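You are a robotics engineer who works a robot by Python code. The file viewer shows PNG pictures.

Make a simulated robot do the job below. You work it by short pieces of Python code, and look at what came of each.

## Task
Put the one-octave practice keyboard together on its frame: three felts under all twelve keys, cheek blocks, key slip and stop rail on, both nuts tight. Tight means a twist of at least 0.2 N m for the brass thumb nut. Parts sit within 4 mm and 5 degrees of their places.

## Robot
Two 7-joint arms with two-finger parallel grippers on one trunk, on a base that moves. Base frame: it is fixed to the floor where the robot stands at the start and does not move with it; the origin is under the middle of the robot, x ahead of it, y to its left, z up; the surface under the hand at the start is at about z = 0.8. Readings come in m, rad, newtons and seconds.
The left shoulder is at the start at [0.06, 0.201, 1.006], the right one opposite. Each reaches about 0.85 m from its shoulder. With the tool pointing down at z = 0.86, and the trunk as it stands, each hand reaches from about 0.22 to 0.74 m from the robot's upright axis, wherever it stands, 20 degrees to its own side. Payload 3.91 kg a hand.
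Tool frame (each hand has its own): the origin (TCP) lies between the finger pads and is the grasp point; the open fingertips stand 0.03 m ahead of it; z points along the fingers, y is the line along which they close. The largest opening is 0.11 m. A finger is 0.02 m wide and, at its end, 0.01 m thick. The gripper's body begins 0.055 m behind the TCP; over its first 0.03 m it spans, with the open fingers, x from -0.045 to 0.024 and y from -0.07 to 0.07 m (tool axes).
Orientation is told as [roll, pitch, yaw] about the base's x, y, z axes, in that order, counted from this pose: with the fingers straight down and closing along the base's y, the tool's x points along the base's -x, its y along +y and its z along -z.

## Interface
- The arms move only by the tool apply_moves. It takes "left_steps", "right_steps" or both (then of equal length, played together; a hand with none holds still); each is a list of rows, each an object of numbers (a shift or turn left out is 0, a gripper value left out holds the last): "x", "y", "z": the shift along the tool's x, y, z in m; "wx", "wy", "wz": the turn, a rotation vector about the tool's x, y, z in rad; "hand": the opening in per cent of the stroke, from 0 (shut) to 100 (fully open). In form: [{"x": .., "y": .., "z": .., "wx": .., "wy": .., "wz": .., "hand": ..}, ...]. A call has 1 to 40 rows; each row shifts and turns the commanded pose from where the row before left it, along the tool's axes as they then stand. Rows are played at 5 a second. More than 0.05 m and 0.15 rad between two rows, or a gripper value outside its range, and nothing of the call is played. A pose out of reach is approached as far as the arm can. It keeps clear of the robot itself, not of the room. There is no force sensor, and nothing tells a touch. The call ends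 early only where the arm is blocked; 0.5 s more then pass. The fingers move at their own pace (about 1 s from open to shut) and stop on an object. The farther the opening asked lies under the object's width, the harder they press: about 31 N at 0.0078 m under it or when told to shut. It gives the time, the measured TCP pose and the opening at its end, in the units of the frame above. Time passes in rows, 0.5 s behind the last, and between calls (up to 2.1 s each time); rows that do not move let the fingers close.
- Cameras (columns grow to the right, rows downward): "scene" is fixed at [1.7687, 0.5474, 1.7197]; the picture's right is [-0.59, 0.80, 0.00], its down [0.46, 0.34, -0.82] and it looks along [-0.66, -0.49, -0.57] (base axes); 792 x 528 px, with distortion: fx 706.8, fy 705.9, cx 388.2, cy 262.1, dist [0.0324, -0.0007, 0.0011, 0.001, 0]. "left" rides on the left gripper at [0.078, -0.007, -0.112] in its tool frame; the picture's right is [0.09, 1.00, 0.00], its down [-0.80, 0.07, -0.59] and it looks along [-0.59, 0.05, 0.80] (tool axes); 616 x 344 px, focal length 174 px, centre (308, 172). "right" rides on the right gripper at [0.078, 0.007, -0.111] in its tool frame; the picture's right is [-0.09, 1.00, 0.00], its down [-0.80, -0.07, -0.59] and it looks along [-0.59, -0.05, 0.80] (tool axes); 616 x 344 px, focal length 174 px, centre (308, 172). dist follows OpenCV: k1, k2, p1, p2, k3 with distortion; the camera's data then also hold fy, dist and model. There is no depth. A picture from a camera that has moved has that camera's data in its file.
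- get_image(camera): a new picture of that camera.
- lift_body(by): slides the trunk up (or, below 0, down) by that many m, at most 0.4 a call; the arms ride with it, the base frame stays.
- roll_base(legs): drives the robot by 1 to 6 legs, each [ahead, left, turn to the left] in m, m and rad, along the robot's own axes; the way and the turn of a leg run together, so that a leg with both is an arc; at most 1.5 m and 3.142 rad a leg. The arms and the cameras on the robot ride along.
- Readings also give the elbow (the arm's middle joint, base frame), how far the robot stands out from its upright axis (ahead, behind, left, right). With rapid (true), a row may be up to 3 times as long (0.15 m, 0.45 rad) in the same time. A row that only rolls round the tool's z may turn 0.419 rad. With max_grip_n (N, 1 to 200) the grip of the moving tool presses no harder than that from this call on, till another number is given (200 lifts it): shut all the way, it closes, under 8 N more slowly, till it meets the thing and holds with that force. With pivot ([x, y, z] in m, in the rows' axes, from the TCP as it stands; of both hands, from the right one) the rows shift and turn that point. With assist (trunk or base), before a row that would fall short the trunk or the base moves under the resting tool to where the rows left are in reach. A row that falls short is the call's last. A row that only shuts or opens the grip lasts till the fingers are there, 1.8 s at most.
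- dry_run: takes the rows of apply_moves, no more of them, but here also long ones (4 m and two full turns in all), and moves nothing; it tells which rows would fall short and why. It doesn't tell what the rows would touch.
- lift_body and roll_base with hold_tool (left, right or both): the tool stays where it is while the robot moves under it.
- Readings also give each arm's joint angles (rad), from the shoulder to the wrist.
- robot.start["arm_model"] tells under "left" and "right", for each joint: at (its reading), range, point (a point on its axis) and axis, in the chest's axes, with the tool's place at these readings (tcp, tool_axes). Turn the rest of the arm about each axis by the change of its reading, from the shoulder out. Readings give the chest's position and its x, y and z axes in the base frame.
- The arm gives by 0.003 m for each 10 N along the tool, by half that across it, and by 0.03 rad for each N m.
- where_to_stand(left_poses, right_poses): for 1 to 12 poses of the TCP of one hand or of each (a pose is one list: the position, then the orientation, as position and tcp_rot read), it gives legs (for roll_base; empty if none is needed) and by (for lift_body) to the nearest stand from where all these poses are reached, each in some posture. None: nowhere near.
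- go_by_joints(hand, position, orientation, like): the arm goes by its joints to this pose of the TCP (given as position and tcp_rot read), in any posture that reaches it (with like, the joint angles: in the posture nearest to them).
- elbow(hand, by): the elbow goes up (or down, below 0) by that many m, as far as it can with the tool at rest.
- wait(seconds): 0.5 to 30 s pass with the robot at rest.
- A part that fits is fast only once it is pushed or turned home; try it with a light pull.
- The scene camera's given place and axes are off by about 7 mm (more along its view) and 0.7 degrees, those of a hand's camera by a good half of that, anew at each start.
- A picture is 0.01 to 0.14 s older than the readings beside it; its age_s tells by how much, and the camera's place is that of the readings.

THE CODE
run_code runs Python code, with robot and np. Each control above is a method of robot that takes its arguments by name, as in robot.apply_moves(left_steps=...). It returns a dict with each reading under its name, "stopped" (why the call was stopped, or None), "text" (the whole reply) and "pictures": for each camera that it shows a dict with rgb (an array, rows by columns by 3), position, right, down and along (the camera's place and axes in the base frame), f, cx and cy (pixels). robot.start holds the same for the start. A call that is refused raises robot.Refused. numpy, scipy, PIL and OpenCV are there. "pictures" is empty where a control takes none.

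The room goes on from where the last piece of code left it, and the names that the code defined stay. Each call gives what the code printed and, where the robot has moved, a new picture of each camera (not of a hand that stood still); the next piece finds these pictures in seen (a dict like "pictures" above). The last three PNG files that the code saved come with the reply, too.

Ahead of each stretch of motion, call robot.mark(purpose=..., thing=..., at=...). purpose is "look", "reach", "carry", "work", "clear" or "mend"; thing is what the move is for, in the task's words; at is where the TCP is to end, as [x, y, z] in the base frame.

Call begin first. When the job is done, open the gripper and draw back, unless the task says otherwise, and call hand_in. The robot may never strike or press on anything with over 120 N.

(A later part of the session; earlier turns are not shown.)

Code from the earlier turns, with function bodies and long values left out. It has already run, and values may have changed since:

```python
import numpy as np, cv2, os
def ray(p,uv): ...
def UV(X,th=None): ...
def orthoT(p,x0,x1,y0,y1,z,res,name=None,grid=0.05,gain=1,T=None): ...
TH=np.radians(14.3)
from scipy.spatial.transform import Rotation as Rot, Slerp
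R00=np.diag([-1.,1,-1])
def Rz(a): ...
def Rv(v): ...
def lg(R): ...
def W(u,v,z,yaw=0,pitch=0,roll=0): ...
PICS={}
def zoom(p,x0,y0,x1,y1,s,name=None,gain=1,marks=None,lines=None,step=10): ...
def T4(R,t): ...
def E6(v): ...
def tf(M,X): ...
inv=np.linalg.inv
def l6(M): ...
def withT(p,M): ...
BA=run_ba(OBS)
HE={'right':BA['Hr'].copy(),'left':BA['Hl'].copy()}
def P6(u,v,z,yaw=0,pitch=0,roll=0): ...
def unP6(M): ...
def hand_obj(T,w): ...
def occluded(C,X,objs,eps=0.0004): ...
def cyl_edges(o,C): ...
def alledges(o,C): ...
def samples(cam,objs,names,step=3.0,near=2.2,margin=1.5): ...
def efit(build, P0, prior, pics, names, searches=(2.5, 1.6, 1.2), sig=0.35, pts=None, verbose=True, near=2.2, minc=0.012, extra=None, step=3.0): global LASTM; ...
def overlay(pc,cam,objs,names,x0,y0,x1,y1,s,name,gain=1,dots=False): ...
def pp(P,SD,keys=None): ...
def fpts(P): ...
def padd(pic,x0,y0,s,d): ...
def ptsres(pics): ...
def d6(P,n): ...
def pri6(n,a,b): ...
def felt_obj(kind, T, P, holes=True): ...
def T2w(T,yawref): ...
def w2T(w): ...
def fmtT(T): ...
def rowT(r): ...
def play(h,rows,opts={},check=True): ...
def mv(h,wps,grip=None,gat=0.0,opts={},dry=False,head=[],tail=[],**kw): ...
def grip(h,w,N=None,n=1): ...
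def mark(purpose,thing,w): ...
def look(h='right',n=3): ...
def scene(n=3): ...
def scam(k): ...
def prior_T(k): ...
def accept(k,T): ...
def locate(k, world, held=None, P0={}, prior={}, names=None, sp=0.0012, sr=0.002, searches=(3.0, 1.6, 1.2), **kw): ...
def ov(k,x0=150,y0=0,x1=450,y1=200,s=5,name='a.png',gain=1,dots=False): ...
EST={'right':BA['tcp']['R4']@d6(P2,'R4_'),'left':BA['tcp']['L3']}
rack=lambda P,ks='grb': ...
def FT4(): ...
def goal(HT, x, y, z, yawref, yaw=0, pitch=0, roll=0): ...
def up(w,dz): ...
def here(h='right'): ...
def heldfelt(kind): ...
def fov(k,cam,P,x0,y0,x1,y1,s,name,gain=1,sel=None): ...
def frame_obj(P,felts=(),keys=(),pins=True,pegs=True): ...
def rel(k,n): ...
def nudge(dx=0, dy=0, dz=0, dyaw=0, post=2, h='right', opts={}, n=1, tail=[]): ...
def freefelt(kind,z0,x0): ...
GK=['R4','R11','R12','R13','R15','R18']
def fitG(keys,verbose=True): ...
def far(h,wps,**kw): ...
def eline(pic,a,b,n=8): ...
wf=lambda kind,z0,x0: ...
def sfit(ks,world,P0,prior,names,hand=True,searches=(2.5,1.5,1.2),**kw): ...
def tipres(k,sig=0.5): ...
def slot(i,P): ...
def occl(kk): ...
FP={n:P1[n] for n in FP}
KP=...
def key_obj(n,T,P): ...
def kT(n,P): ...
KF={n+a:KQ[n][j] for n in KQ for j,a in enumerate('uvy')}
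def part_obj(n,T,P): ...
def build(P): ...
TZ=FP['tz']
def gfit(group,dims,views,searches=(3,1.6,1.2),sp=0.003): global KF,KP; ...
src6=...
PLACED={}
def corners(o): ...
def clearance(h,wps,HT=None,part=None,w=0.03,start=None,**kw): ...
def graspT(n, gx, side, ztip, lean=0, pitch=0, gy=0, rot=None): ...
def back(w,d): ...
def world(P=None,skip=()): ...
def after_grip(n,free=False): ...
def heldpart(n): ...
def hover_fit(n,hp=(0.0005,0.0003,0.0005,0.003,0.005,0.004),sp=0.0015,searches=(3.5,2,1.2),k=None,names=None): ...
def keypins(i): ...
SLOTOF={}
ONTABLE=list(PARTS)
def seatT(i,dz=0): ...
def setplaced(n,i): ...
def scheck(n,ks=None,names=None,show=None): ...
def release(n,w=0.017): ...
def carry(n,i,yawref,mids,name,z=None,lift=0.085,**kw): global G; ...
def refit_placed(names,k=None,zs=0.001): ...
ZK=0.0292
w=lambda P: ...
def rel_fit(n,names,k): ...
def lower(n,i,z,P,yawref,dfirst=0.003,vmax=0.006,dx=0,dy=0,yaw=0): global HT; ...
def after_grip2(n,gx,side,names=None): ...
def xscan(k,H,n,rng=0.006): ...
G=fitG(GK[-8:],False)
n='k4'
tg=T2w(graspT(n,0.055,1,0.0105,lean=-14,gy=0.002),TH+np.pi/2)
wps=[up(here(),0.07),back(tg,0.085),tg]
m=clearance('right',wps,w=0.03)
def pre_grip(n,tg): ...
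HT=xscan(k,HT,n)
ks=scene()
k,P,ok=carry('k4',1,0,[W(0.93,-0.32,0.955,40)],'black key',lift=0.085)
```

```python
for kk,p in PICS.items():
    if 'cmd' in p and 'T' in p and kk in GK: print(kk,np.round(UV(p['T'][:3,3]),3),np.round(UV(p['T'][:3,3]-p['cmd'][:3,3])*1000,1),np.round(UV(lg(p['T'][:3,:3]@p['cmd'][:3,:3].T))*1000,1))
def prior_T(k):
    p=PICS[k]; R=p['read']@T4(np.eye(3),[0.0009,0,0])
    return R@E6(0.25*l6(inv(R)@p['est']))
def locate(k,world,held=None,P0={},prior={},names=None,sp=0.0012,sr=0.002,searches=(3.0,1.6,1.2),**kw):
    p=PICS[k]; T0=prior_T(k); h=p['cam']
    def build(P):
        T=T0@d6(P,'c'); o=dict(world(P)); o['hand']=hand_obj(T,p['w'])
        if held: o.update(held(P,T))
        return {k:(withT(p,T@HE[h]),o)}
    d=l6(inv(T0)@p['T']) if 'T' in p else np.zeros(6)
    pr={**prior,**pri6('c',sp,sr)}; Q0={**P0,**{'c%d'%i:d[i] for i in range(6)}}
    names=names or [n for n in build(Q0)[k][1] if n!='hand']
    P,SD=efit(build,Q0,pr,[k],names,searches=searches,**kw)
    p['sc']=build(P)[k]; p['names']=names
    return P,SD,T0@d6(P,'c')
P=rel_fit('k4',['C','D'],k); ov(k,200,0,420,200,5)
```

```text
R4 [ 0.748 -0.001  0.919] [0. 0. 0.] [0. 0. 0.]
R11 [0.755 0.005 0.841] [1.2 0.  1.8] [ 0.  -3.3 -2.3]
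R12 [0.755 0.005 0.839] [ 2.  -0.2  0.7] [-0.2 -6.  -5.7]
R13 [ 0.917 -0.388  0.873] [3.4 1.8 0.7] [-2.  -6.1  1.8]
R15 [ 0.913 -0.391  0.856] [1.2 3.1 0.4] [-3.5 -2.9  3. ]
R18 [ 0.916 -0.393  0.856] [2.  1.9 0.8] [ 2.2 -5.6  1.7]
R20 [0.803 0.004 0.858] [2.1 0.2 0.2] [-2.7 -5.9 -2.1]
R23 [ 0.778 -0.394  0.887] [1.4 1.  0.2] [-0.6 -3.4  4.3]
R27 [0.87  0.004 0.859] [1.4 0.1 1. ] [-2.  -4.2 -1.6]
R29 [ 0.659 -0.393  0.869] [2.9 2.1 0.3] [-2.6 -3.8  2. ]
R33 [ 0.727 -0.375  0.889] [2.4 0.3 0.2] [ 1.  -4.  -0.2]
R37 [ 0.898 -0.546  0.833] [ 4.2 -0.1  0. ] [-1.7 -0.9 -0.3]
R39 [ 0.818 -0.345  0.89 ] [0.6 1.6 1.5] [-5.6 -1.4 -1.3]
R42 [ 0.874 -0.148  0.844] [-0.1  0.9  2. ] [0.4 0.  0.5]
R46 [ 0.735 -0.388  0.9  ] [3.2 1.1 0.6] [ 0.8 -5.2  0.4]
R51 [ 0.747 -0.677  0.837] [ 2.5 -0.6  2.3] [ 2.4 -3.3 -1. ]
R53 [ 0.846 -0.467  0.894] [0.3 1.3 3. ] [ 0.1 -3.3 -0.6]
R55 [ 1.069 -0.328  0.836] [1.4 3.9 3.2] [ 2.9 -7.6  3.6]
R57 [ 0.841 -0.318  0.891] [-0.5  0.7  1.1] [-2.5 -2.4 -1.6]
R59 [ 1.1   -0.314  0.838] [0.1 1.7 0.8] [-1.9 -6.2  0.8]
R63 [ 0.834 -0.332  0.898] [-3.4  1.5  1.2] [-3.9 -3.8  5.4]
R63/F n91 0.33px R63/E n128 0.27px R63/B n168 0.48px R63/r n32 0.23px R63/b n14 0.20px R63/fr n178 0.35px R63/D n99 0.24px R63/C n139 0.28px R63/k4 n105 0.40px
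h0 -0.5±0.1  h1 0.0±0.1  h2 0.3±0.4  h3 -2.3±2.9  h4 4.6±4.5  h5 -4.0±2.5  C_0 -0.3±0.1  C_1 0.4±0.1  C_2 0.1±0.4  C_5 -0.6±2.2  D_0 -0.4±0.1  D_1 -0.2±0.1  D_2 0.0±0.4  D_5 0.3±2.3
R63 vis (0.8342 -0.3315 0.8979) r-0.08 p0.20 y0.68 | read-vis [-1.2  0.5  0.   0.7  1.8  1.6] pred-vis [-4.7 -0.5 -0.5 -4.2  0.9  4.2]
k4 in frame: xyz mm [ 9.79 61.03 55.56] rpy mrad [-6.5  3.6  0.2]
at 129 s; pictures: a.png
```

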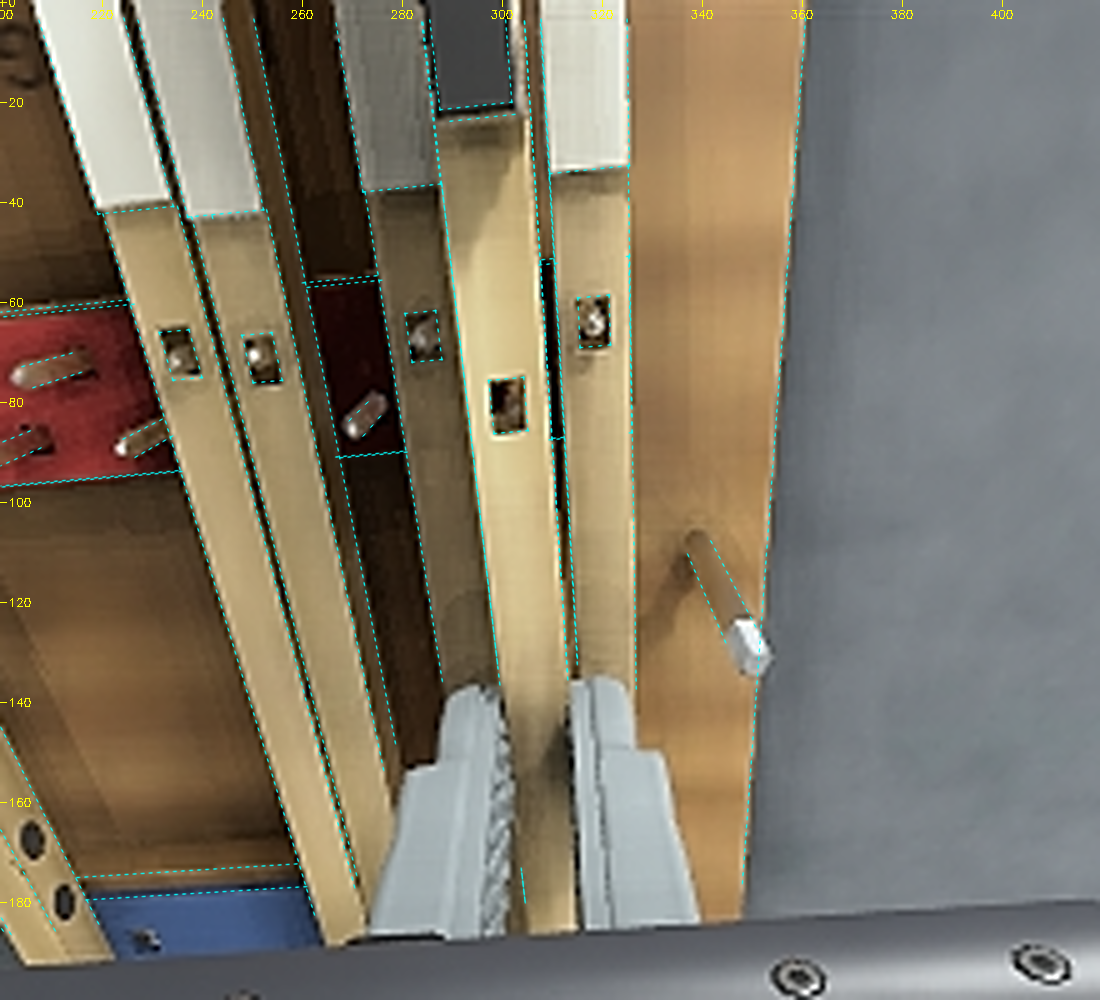

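```python
def zrel(gap=0.0005):
    # key-bottom height at which the finger tips stand just over the neighbours' wood
    return ZK+KP['kh']+0.0017+gap-(HT[2,3]-0.03)
print(zrel())
lower('k4',1,zrel(),P,0,dfirst=0.0015,dx=0.0003,vmax=0.005)
k,P,A=hover_fit('k4',hp=(0.0005,0.0003,0.001,0.003,0.02,0.004)); ov(k,230,0,400,200,5)
ks=scene(); zoom(PICS[ks],300,220,450,360,7,'b.png')
```

```text
0.03527029435249607
right t=130.7 uvz=(0.8427 -0.3297 0.8781) roll -0.11 pitch 0.57 yaw 0.71 grip 0.0111 elbow [ 0.679 -0.333  1.349] q [ 0.62  0.59 -0.4   1.75  0.03  0.56  0.01]
R64/F n97 0.31px R64/E n144 0.27px R64/B n224 0.46px R64/r n40 0.28px R64/b n15 0.34px R64/fr n178 0.41px R64/D n84 0.27px R64/C n141 0.30px R64/k4 n92 0.38px
h0 -0.4±0.2  h1 -0.1±0.1  h2 1.2±0.5  h3 -2.0±2.9  h4 22.6±7.3  h5 -2.2±2.5  c0 0.4±0.1  c1 0.1±0.1  c2 -0.1±0.1  c3 0.1±0.9  c4 0.7±1.1  c5 -1.9±0.4
R64 vis (0.8403 -0.3310 0.8785) r-0.13 p0.54 y0.77 | read-vis [-1.7  0.  -0.2  0.1  1.1  1.9] pred-vis [ 0.6 -0.5  0.8 -0.9 -5.9  1.8]
k4 in frame: xyz mm [15.14 61.21 37.62] rpy mrad [-9.5 32.1 -0.6]
at 131 s; pictures: scene, right, a.png, b.png
```

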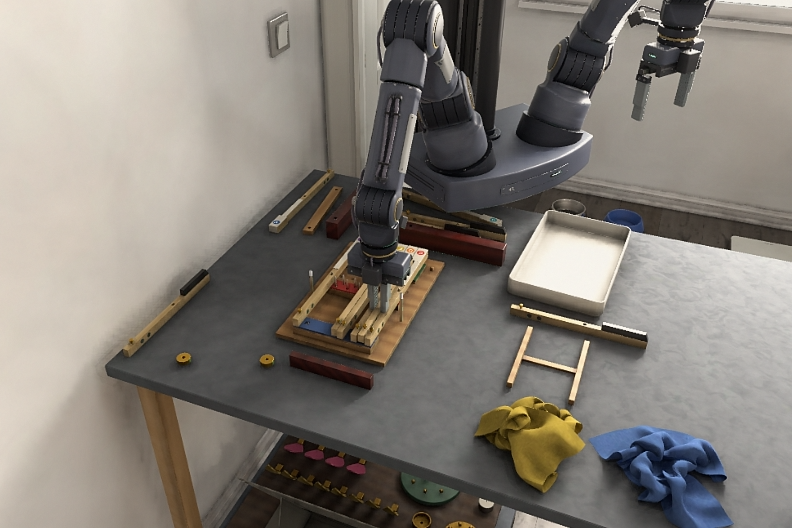

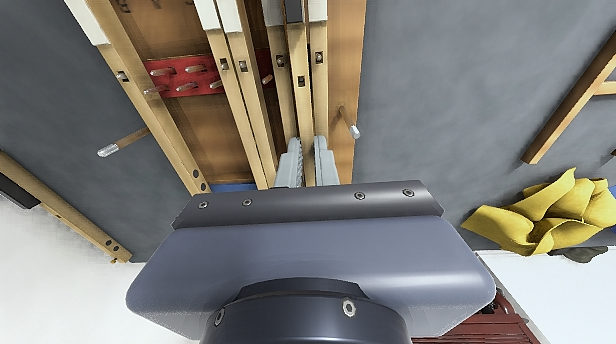

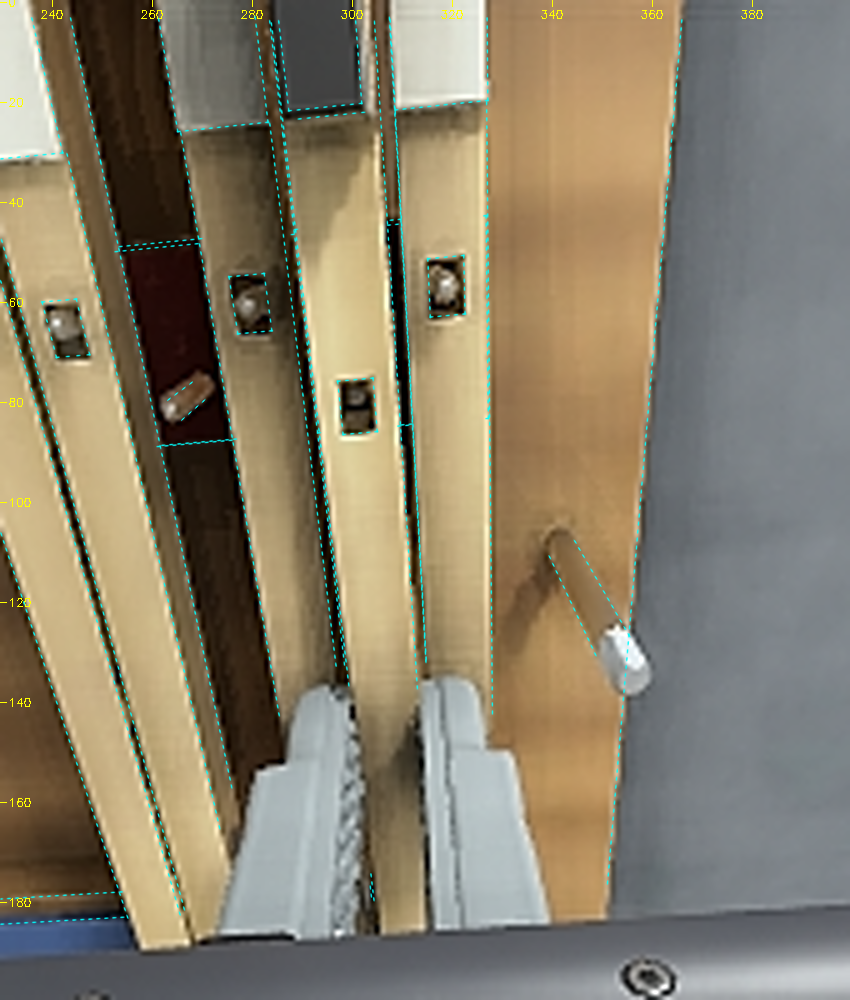

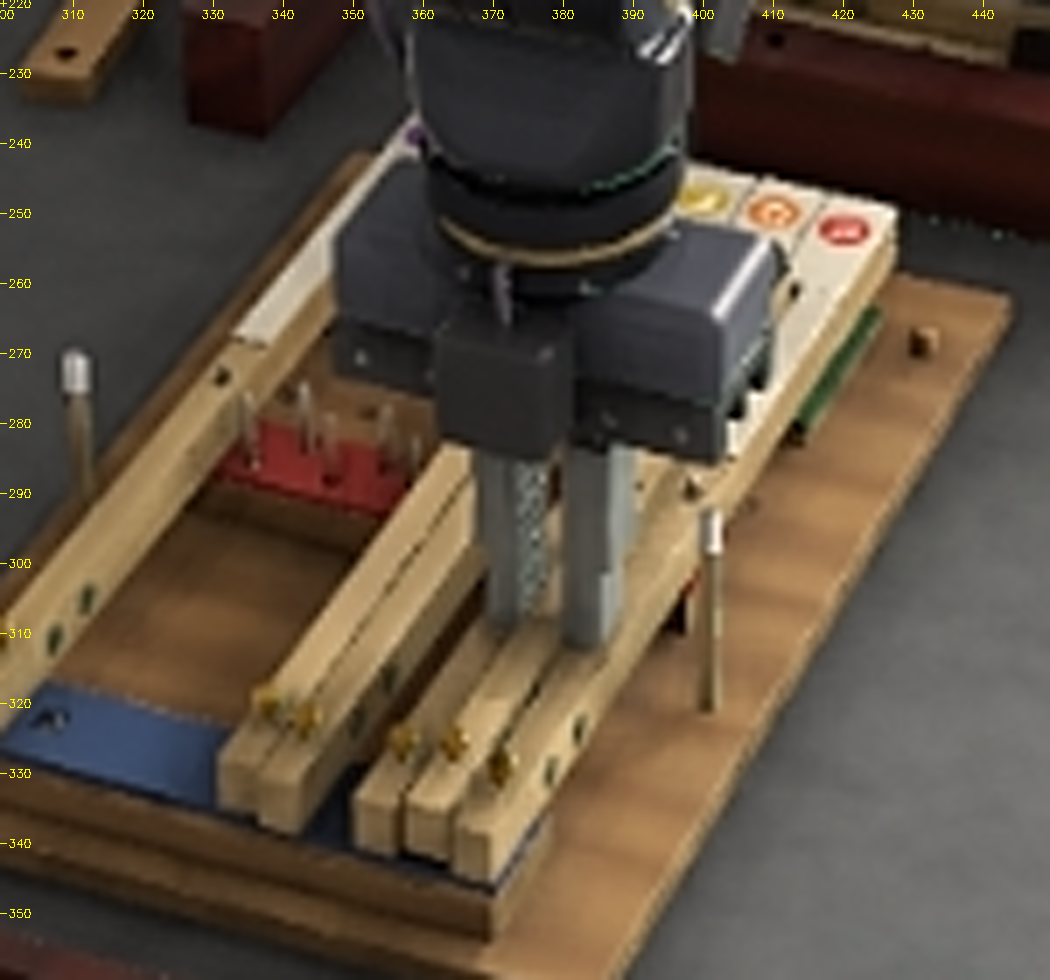

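```python
release('black key'); setplaced('k4',1)
k=refit_placed(['k4'],zs=0.002); ov(k,230,0,400,200,4)
# shift the hand-eye by the steady 1 mm seen against the readings
DX=T4(np.eye(3),[-0.001,0,0]); HE['right']=inv(DX)@HE['right']
for p in PICS.values():
    if p['cam']=='right' and 'T' in p: p['T']=p['T']@DX
EST['right']=EST['right']@DX
def prior_T(k):
    p=PICS[k]; R=p['read']; return R@E6(0.25*l6(inv(R)@p['est']))
ct=withT(PICS['R1'],HE['right'])
def onx(cam,uv,x): d=ray(cam,uv); return cam['position']+d*((x-cam['position'][0])/d[:,0])[:,None]
print('housing corners',np.round(onx(ct,[[194.5,192.7],[420,180.4],[168,222],[444,210]],0.024),4))
c1=BA['cams']['R1']; c55=withT(PICS['R55'],PICS['R55']['T']@HE['right']); c13=withT(PICS['R13'],PICS['R13']['T']@HE['right'])
orthoT(c1,0.15,0.6,-0.9,-0.65,0.0,0.0006,'b.png',grid=0.02,gain=1.4); orthoT(c55,1.2,1.8,-0.9,-0.65,0.0,0.0006,'c.png',grid=0.02,gain=1.2)
```

```text
right t=131.6 uvz=(0.8429 -0.3292 0.8777) roll 0.06 pitch 0.06 yaw 0.60 grip 0.0171 elbow [ 0.679 -0.333  1.35 ] q [ 0.62  0.59 -0.4   1.76  0.03  0.55  0.01]
R66/F n100 0.32px R66/E n140 0.32px R66/B n226 0.45px R66/r n40 0.33px R66/k4 n63 0.34px R66/fr n177 0.45px R66/C n63 0.71px R66/D n82 0.26px
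k4_0 0.1±0.1  k4_1 0.8±0.1  k4_2 0.6±0.6  k4_5 -1.6±1.4
R66 vis (0.8416 -0.3310 0.8787) r0.04 p0.16 y0.76 | read-vis [-1.5  0.6  0.6  1.1 -0.8  2.1] pred-vis [ 1.3  0.   0.2  3.1  6.6 -0.3]
housing corners [[ 0.024  -0.0538 -0.0544]
 [ 0.024   0.0539 -0.0557]
 [ 0.024  -0.0557 -0.0718]
 [ 0.024   0.0539 -0.0732]]
at 132 s; pictures: scene, right, a.png, b.png, c.png
```

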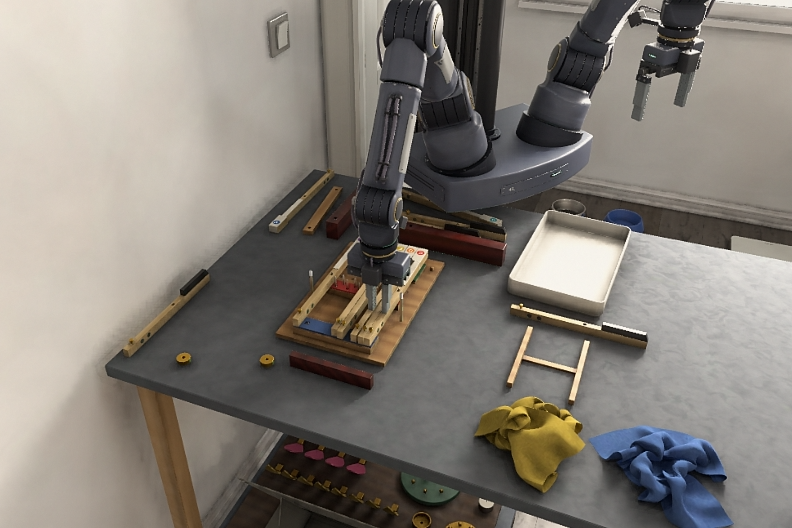

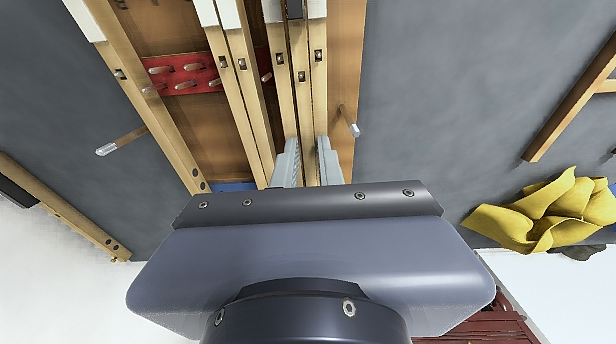

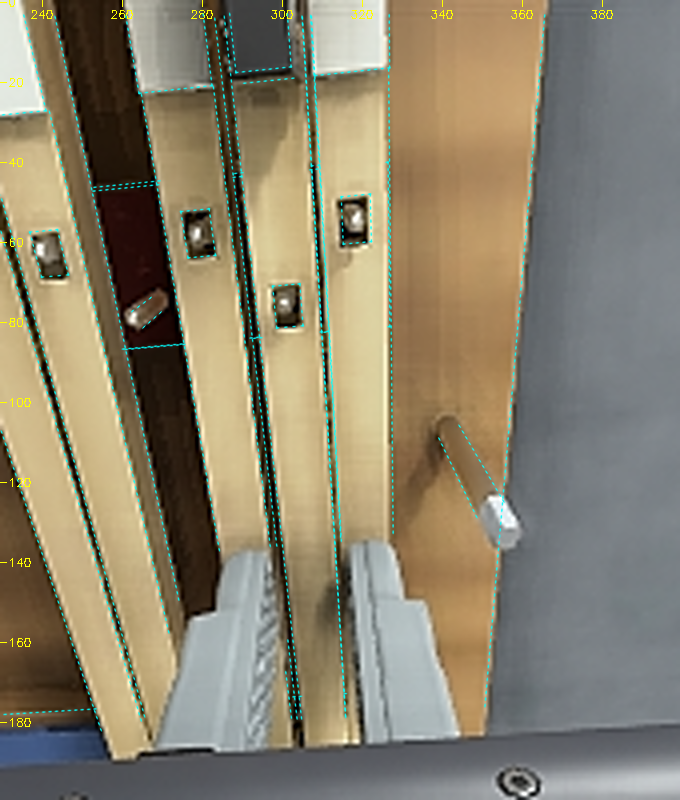

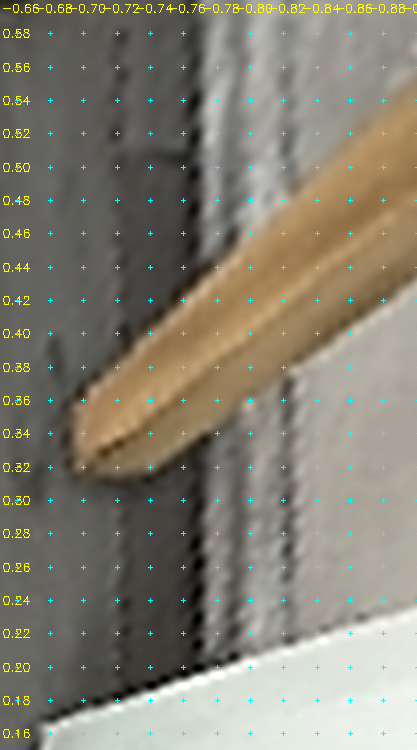

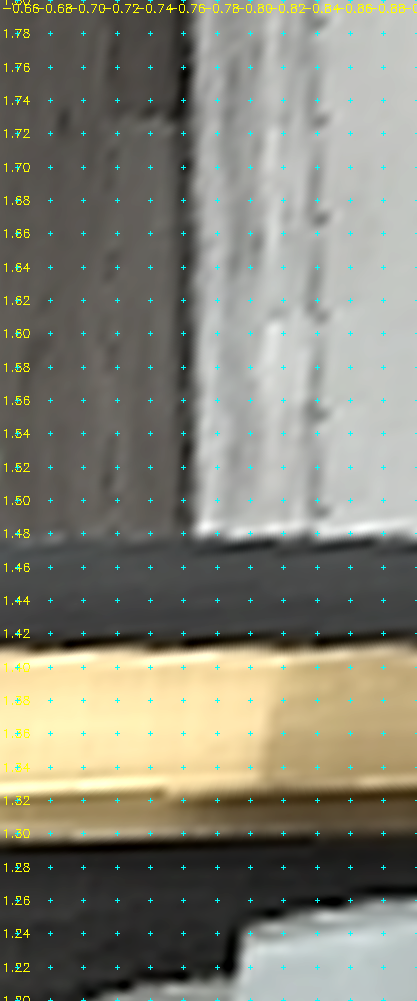

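```python
def setG(nlast=3):
    # rotation from many past poses, position from the latest
    global G
    ks=GK[-10:]; Rm=Rv(np.mean([lg(PICS[a]['T'][:3,:3]@PICS[a]['cmd'][:3,:3].T) for a in ks],0))
    ks=GK[-nlast:]; t=np.mean([PICS[a]['T'][:3,3]-Rm@PICS[a]['cmd'][:3,3] for a in ks],0); G=T4(Rm,t)
GK+=['R64',k]; setG()
n='k5'; tg=T2w(graspT(n,0.028,1,0.0108,lean=-15,pitch=-5,gy=0.0015),TH); print(fmtT(w2T(tg)))
wps=[up(here(),0.06),back(tg,0.11),back(tg,0.03),tg]; m=clearance('right',wps,w=0.024); assert m['stud']>0.005
mark('reach','black key by the wall',tg)
far('right',wps,grip=0.024,gat=1.0,post=1,vmax=0.04,ramp=3.0)
k=pre_grip(n,tg); ov(k,100,0,600,200,3)
ks=scheck('k4'); zoom(PICS[ks],100,190,450,400,4,'b.png')
```

```text
(0.9797 -0.7310 0.8400) r-15.05 p-4.83 y1.68
clear {'wall': -0.001, 'chest': 0.241, 'stud': 0.012}
right t=135.6 uvz=(0.9824 -0.7320 0.8409) roll -15.18 pitch -5.04 yaw 1.63 grip 0.0239 elbow [ 0.726 -0.506  1.15 ] q [ 1.45  1.15 -0.36  0.46  0.15  0.98 -0.56]
R67/k5 n213 0.32px
u 954.1±0.8  v -739.9±0.8  y 7.0±2.2  c0 -0.5±0.8  c1 -0.9±0.7  c2 -0.8±0.7  c3 0.7±1.9  c4 -0.5±2.0  c5 0.1±1.8
R67 vis (0.9822 -0.7329 0.8416) r-15.19 p-4.98 y1.68 | read-vis [-0.2  0.4  0.8 -0.2 -0.2  0.2] pred-vis [ 2.6  2.3  0.9 -2.4  2.5 -0.8]
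tips in part frame [30.9 -1.  12.5]
S68/fr n207 0.40px S68/k4 n78 0.37px
x 0.3±1.1  y -0.1±0.5  z -0.6±0.9  ro 16.2±15.7  pi 4.0±3.8  ya 2.8±2.6
at 136 s; pictures: scene, right, a.png, b.png
```

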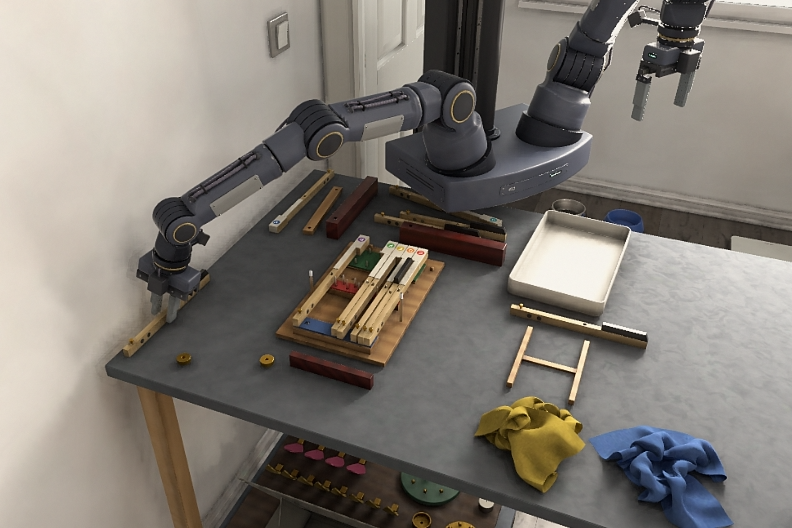

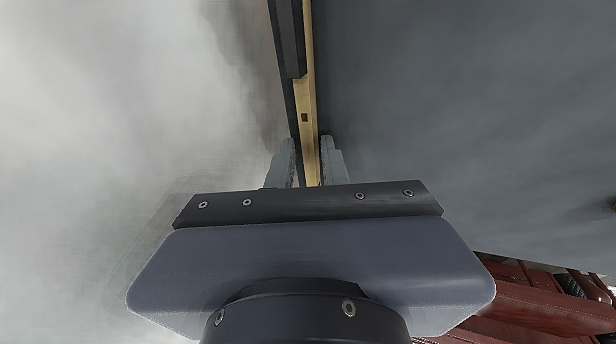

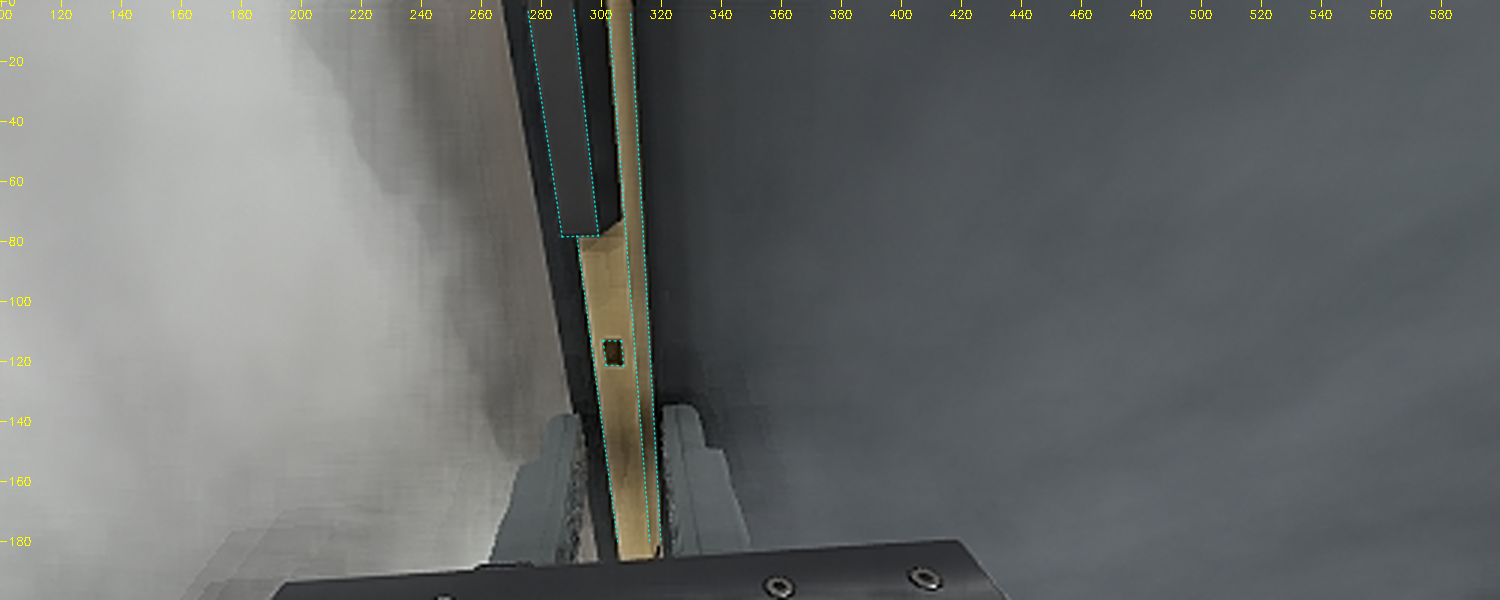

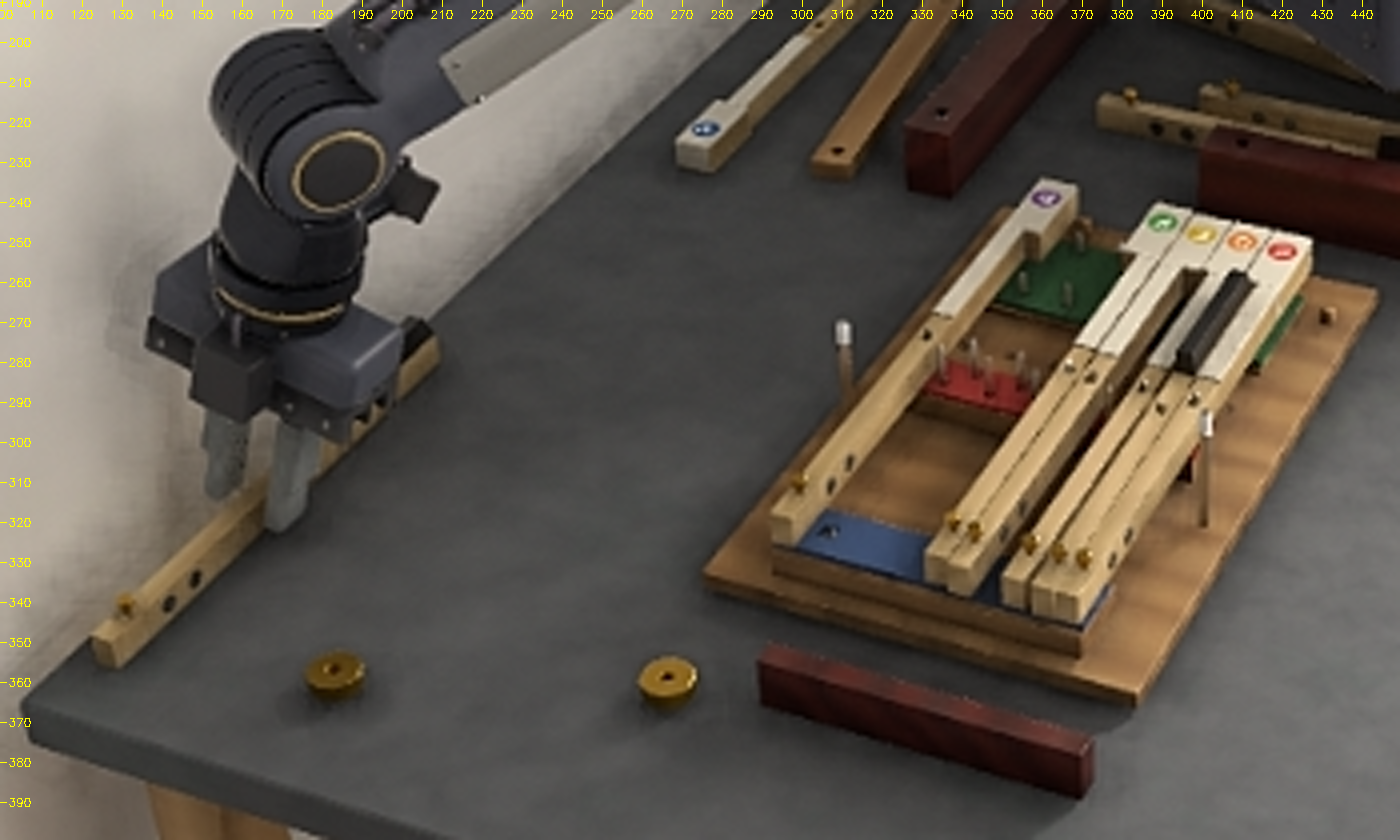

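```python
GK.append(k)
nudge(0,0.0015,-0.0014,post=1,tail=[dict(hand=0.0)])
def after_grip2(n,gx,side,names=None,pi0=0.0,hw=None):
    k=look(); base=T4(R00.T@Rz(0 if side>0 else np.pi).T,[0,0,0])
    Hf=lambda P:T4(np.eye(3),[P['x'],P['y'],P['z']])@base@T4(Rot.from_euler('xyz',[P['ro'],P['pi'],P['ya']]).as_matrix(),[0,0,0])@T4(np.eye(3),[-gx,0,0])
    T0=prior_T(k); hw=hw or KP['tw']
    def low(P,T):
        M=T@Hf(P); return np.array([tf(M,[[x,y,0] for y in (-hw,hw)])[:,2].min()-TZ for x in (gx-0.08,gx+0.06)])
    P0=dict(x=0,y=0,z=0.036,ro=0,pi=pi0,ya=0.0); P0['z']+=low(P0,T0).mean()
    Hs=xscan(k,Hf(P0),n,0.008); P0['x']+=Hs[0,3]-Hf(P0)[0,3]
    P,SD,T=locate(k,lambda P:world(skip=[n]),held=lambda P,T:{n:part_obj(n,T@Hf(P),KP)},P0=P0,prior=dict(x=0.002,y=0.0005,z=0.003,ro=0.005,pi=0.02,ya=0.004),searches=(3,2,1.2),
                  names=names or [n,'fr']+[m for m in ONTABLE if m!=n],extra=lambda P:low(P,T0@d6(P,'c'))/0.0005)
    pp(P,SD); accept(k,T); H=xscan(k,Hf(P),n); print('grip depth mm %.1f'%((0.03-P['z']+KP['kh'])*1000)); return k,H
k,HT=after_grip2(n,0.028,1,pi0=np.radians(5)); ov(k,200,0,420,200,5)
ks=scene(); zoom(PICS[ks],110,240,230,370,8,'b.png')
```

```text
right t=137.0 uvz=(0.9842 -0.7307 0.8392) roll -15.30 pitch -4.93 yaw 1.69 grip 0.0114 elbow [ 0.728 -0.505  1.154] q [ 1.44  1.14 -0.36  0.48  0.15  0.97 -0.56]
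xscan -4.1 mm score 1.50
R69/k5 n150 0.23px
x 3.6±0.3  y -0.1±0.1  z 40.4±0.7  ro -2.7±3.6  pi 94.1±5.1  ya -4.6±1.8  c0 -0.1±1.2  c1 -0.3±1.2  c2 -1.0±0.8  c3 0.0±2.0  c4 -0.5±2.0  c5 0.1±2.0
R69 vis (0.9834 -0.7313 0.8408) r-15.25 p-4.94 y1.65 | read-vis [-0.3  0.4  1.2  0.3  0.9 -0.1] pred-vis [ 1.3  0.1  0.5 -1.1 -0.7 -0.2]
xscan -0.2 mm score 1.52
grip depth mm 6.0
at 137 s; pictures: scene, right, a.png, b.png
```

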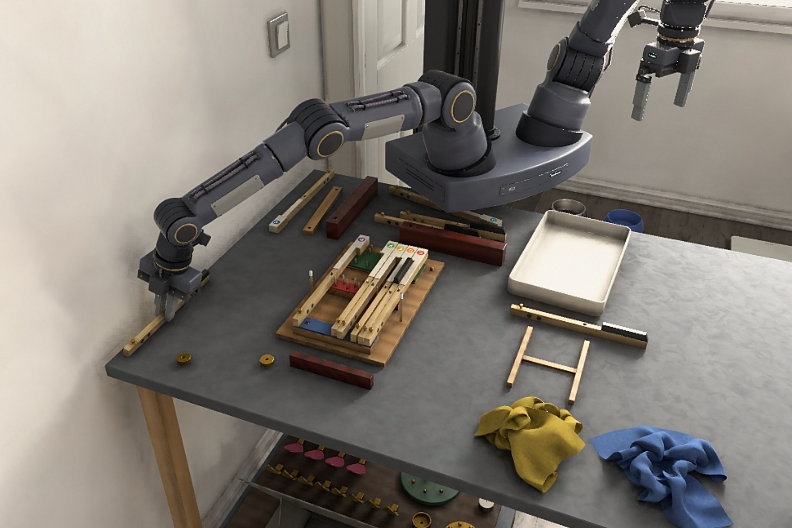

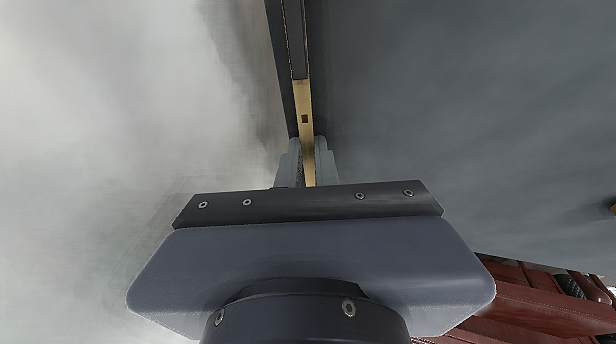

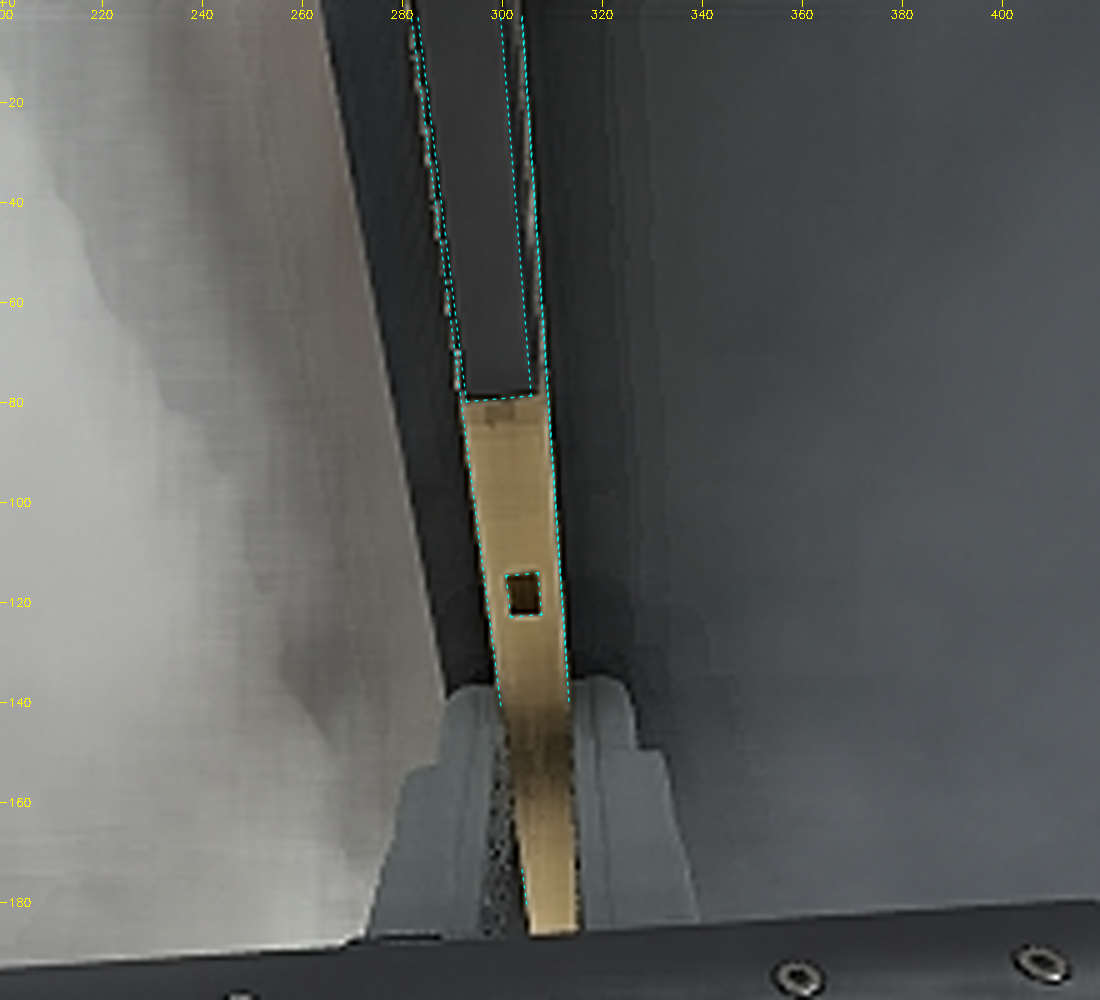

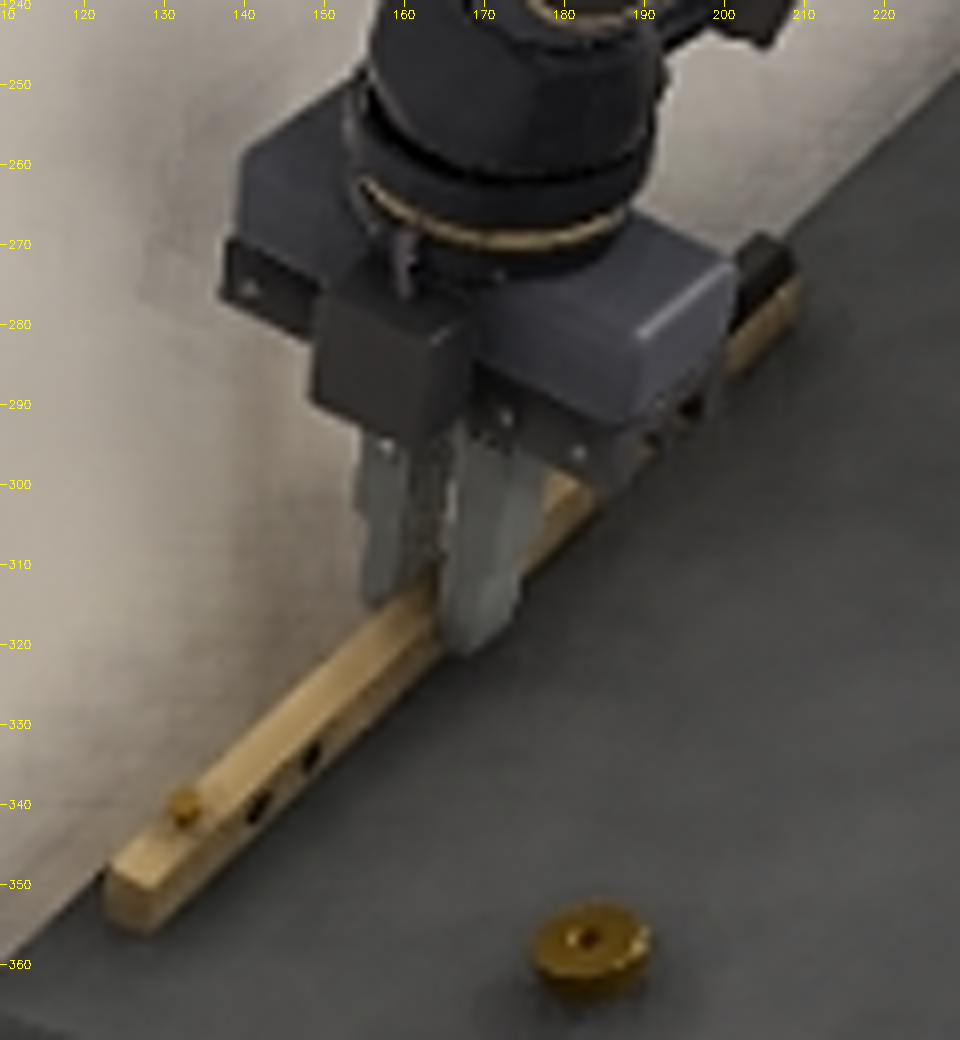

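```python
def zrel(gap=0.0005):
    zt=tf(inv(HT),[[x,0,0.03] for x in(-0.01,0.01)])[:,2].min()
    return ZK+KP['kh']+0.0017+gap-zt
def place_black(n,i,nb,k,yawref):
    P=rel_fit(n,nb,k); P=rel_fit(n,nb,k)
    ys=[(inv(FT4())@PLACED[m]) for m in nb]; ya=np.mean([np.arctan2(A[1,0],A[0,0]) for A in ys]); dy=np.mean([A[1,3]-slot(SLOTOF[m],FP) for A,m in zip(ys,nb)])
    print('neighbours: yaw %.1f mrad dy %.2f mm'%(ya*1000,dy*1000)); return P,0.5*ya,0.5*dy
GK.append(k); setG()
k,P,ok=carry('k5',3,0,[back(here(),0.08),W(0.87,-0.52,0.955,0,-5,-5)],'black key',lift=0)
P,ya,dy=place_black('k5',3,['D','E'],k,0); ov(k,200,0,420,200,5)
```

```text
goal (0.8115 -0.3600 0.8967) r0.13 p-5.39 y0.54
clear {'wall': -0.001, 'chest': 0.176, 'stud': 0.03}
Traceback (most recent call last):
  File "code69", line 10, in <module>
    k,P,ok=carry('k5',3,0,[back(here(),0.08),W(0.87,-0.52,0.955,0,-5,-5)],'black key',lift=0)
           ~~~~~^^^^^^^^^^^^^^^^^^^^^^^^^^^^^^^^^^^^^^^^^^^^^^^^^^^^^^^^^^^^^^^^^^^^^^^^^^^^^
  File "code51", line 6, in carry
    wps=([up(here(),lift)] if lift else [])+mids+[up(g,0.05),g]; m=clearance('right',wps,HT,n,0.012); assert m['stud']>0.006 and m['chest']>0.02 and m['wall']>0.005,m
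                                                                                                             ^^^^^^^^^^^^^^^^^^^^^^^^^^^^^^^^^^^^^^^^^^^^^^^^^^^^^^^
AssertionError: {'wall': np.float64(-0.000989176334986741), 'chest': np.float64(0.17642849294090657), 'stud': np.float64(0.029769715734003794)}
at 137 s; pictures: none, as the robot has not moved
```

```python
src6=src6.replace("hp=corners(hand_obj(np.eye(4),w));","hp=corners(hand_obj(np.eye(4),w)); hp[:,1]=hp[:,1].clip(-max(0.059,w/2+0.016),max(0.059,w/2+0.016));")
_pl=dict(PLACED); exec(src6); PLACED.update(_pl)
k,P,ok=carry('k5',3,0,[back(here(),0.08),W(0.87,-0.52,0.955,0,-5,-5)],'black key',lift=0)
P,ya,dy=place_black('k5',3,['D','E'],k,0); ov(k,200,0,420,200,5)
```

```text
goal (0.8115 -0.3600 0.8967) r0.13 p-5.39 y0.54
clear {'wall': 0.012, 'chest': 0.176, 'stud': 0.03}
right t=140.4 uvz=(0.8107 -0.3598 0.8954) roll 0.17 pitch -5.16 yaw 0.25 grip 0.0111 elbow [ 0.65  -0.359  1.379] q [ 0.67  0.45 -0.4   1.96 -0.02  0.37 -0.02]
R71/F n84 0.28px R71/E n40 0.27px R71/B n217 0.40px R71/r n20 0.28px R71/k5 n96 0.41px R71/k4 n43 0.41px R71/fr n199 0.29px R71/C n72 0.58px R71/D n67 0.55px
h0 0.1±0.2  h1 0.0±0.1  h2 -0.2±0.4  h3 -1.4±2.7  h4 3.0±4.2  h5 1.4±1.7  c0 1.2±0.1  c1 -0.1±0.1  c2 -0.1±0.1  c3 0.6±1.0  c4 0.4±1.3  c5 0.2±0.5
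R71 vis (0.8094 -0.3604 0.8954) r0.13 p-5.23 y0.32 | read-vis [-0.8  0.1  0.5 -0.6  0.4  1. ] pred-vis [-2.2  0.3 -1.  -0.5 -2.8 -3.9]
k5 in frame: xyz mm [12.78 32.62 54.53] rpy mrad [-1.5  5.9 -2.5]
err mm [-2.15 -0.18]
R71/F n91 0.31px R71/E n41 0.30px R71/B n217 0.41px R71/r n20 0.27px R71/k5 n147 0.36px R71/k4 n40 0.27px R71/fr n200 0.32px R71/C n72 0.45px R71/D n91 0.47px
h0 0.1±0.2  h1 0.0±0.1  h2 -0.2±0.4  h3 -1.3±2.7  h4 2.9±4.2  h5 0.8±1.9  D_0 -0.6±0.2  D_1 -2.0±0.1  D_2 0.0±0.4  D_5 -1.3±2.8  E_0 0.8±0.2  E_1 0.2±0.1  E_2 0.0±0.4  E_5 -2.3±3.4
R71 vis (0.8094 -0.3602 0.8955) r0.09 p-5.19 y0.29 | read-vis [-0.8 -0.1  0.6 -1.3 -0.3  0.5] pred-vis [-2.2  0.2 -1.  -1.2 -3.5 -4.4]
k5 in frame: xyz mm [12.8  32.75 54.6 ] rpy mrad [-2.1  6.4 -3.7]
R71/F n91 0.31px R71/E n41 0.30px R71/B n217 0.41px R71/r n20 0.27px R71/k5 n147 0.36px R71/k4 n40 0.27px R71/fr n200 0.32px R71/C n72 0.45px R71/D n91 0.47px
h0 0.1±0.2  h1 0.0±0.1  h2 -0.2±0.4  h3 -1.3±2.7  h4 2.9±4.2  h5 0.8±1.9  D_0 -0.6±0.2  D_1 -2.0±0.1  D_2 0.0±0.4  D_5 -1.3±2.8  E_0 0.8±0.2  E_1 0.2±0.1  E_2 0.0±0.4  E_5 -2.3±3.4
R71 vis (0.8094 -0.3602 0.8955) r0.09 p-5.19 y0.29 | read-vis [-0.8 -0.1  0.6 -1.3 -0.3  0.5] pred-vis [-2.2  0.2 -1.  -1.2 -3.5 -4.4]
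k5 in frame: xyz mm [12.8  32.75 54.6 ] rpy mrad [-2.1  6.4 -3.7]
neighbours: yaw -1.8 mrad dy -0.90 mm
at 140 s; pictures: scene, right, a.png
```

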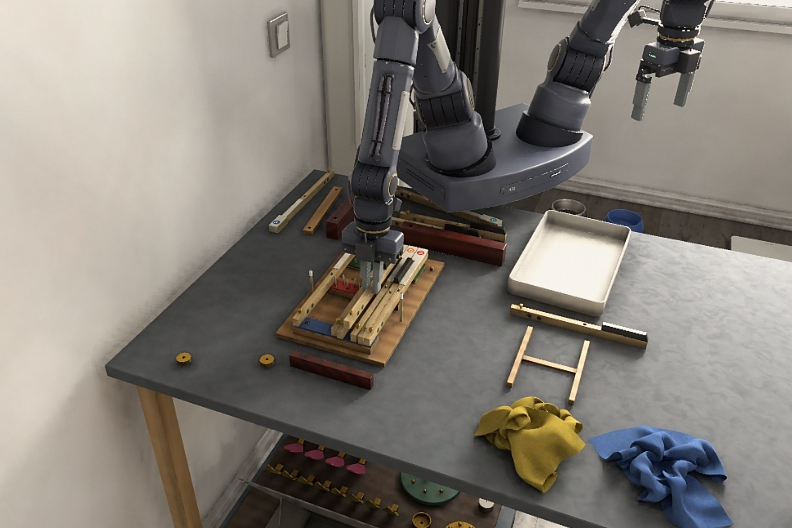

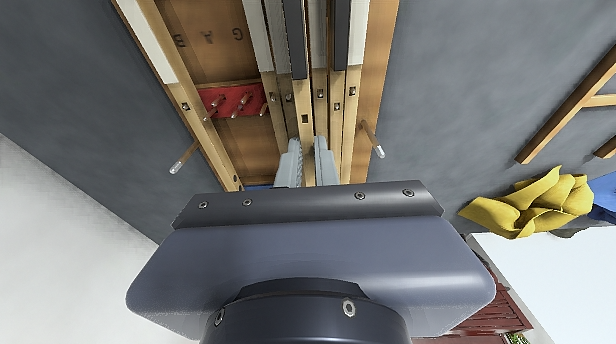

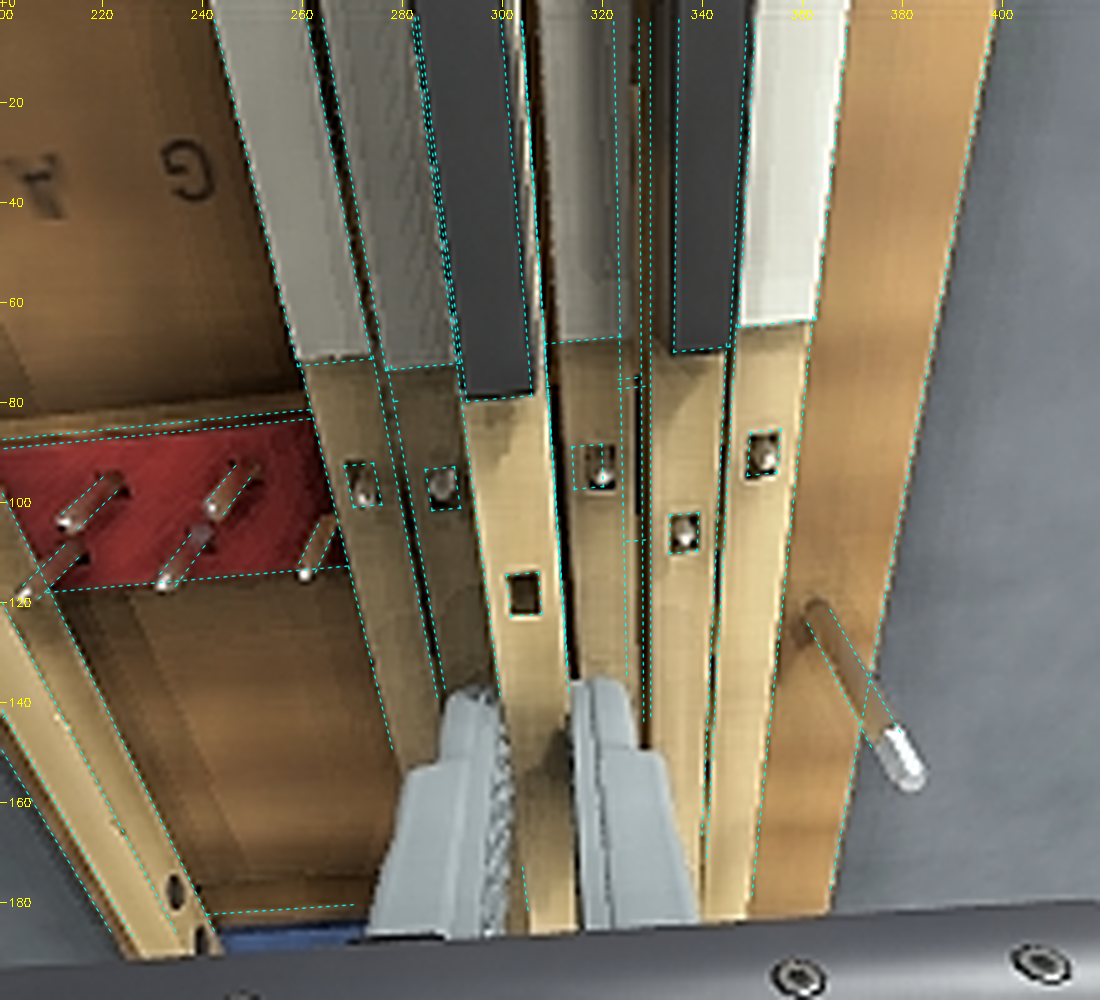

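```python
PLACED['D']=seatT(2)@T4(Rz(-0.002),[-0.0005,0,0])
print(zrel())
lower('k5',3,zrel(),P,0,dfirst=0.0015,dx=0.0003,vmax=0.005,yaw=-0.001)
k,P,A=hover_fit('k5',hp=(0.0005,0.0003,0.001,0.003,0.01,0.004)); ov(k,230,0,400,200,5)
ks=scene(); zoom(PICS[ks],300,220,450,360,7,'b.png')
```

```text
0.03807626552942471
right t=141.9 uvz=(0.8142 -0.3593 0.8786) roll 0.17 pitch -5.16 yaw 0.25 grip 0.0111 elbow [ 0.664 -0.361  1.369] q [ 0.7   0.5  -0.38  1.95 -0.    0.34 -0.03]
R72/F n106 0.31px R72/E n78 0.42px R72/B n168 0.40px R72/r n23 0.39px R72/k5 n38 0.26px R72/k4 n50 0.29px R72/fr n151 0.42px R72/C n75 0.47px R72/D n15 0.41px
h0 -0.0±0.3  h1 0.2±0.1  h2 -0.3±0.6  h3 -1.3±2.9  h4 3.2±6.4  h5 -4.1±1.8  c0 0.5±0.1  c1 0.2±0.1  c2 -0.0±0.1  c3 2.1±0.9  c4 1.7±1.4  c5 -0.7±0.4
R72 vis (0.8127 -0.3591 0.8794) r0.04 p-5.07 y0.37 | read-vis [-1.   0.  -0.1 -2.5 -1.5  1.4] pred-vis [ 0.9 -1.   0.4 -0.9 -2.1 -1.2]
k5 in frame: xyz mm [15.97 33.97 38.35] rpy mrad [-4.3 11.6 -6.4]
at 142 s; pictures: scene, right, a.png, b.png
```

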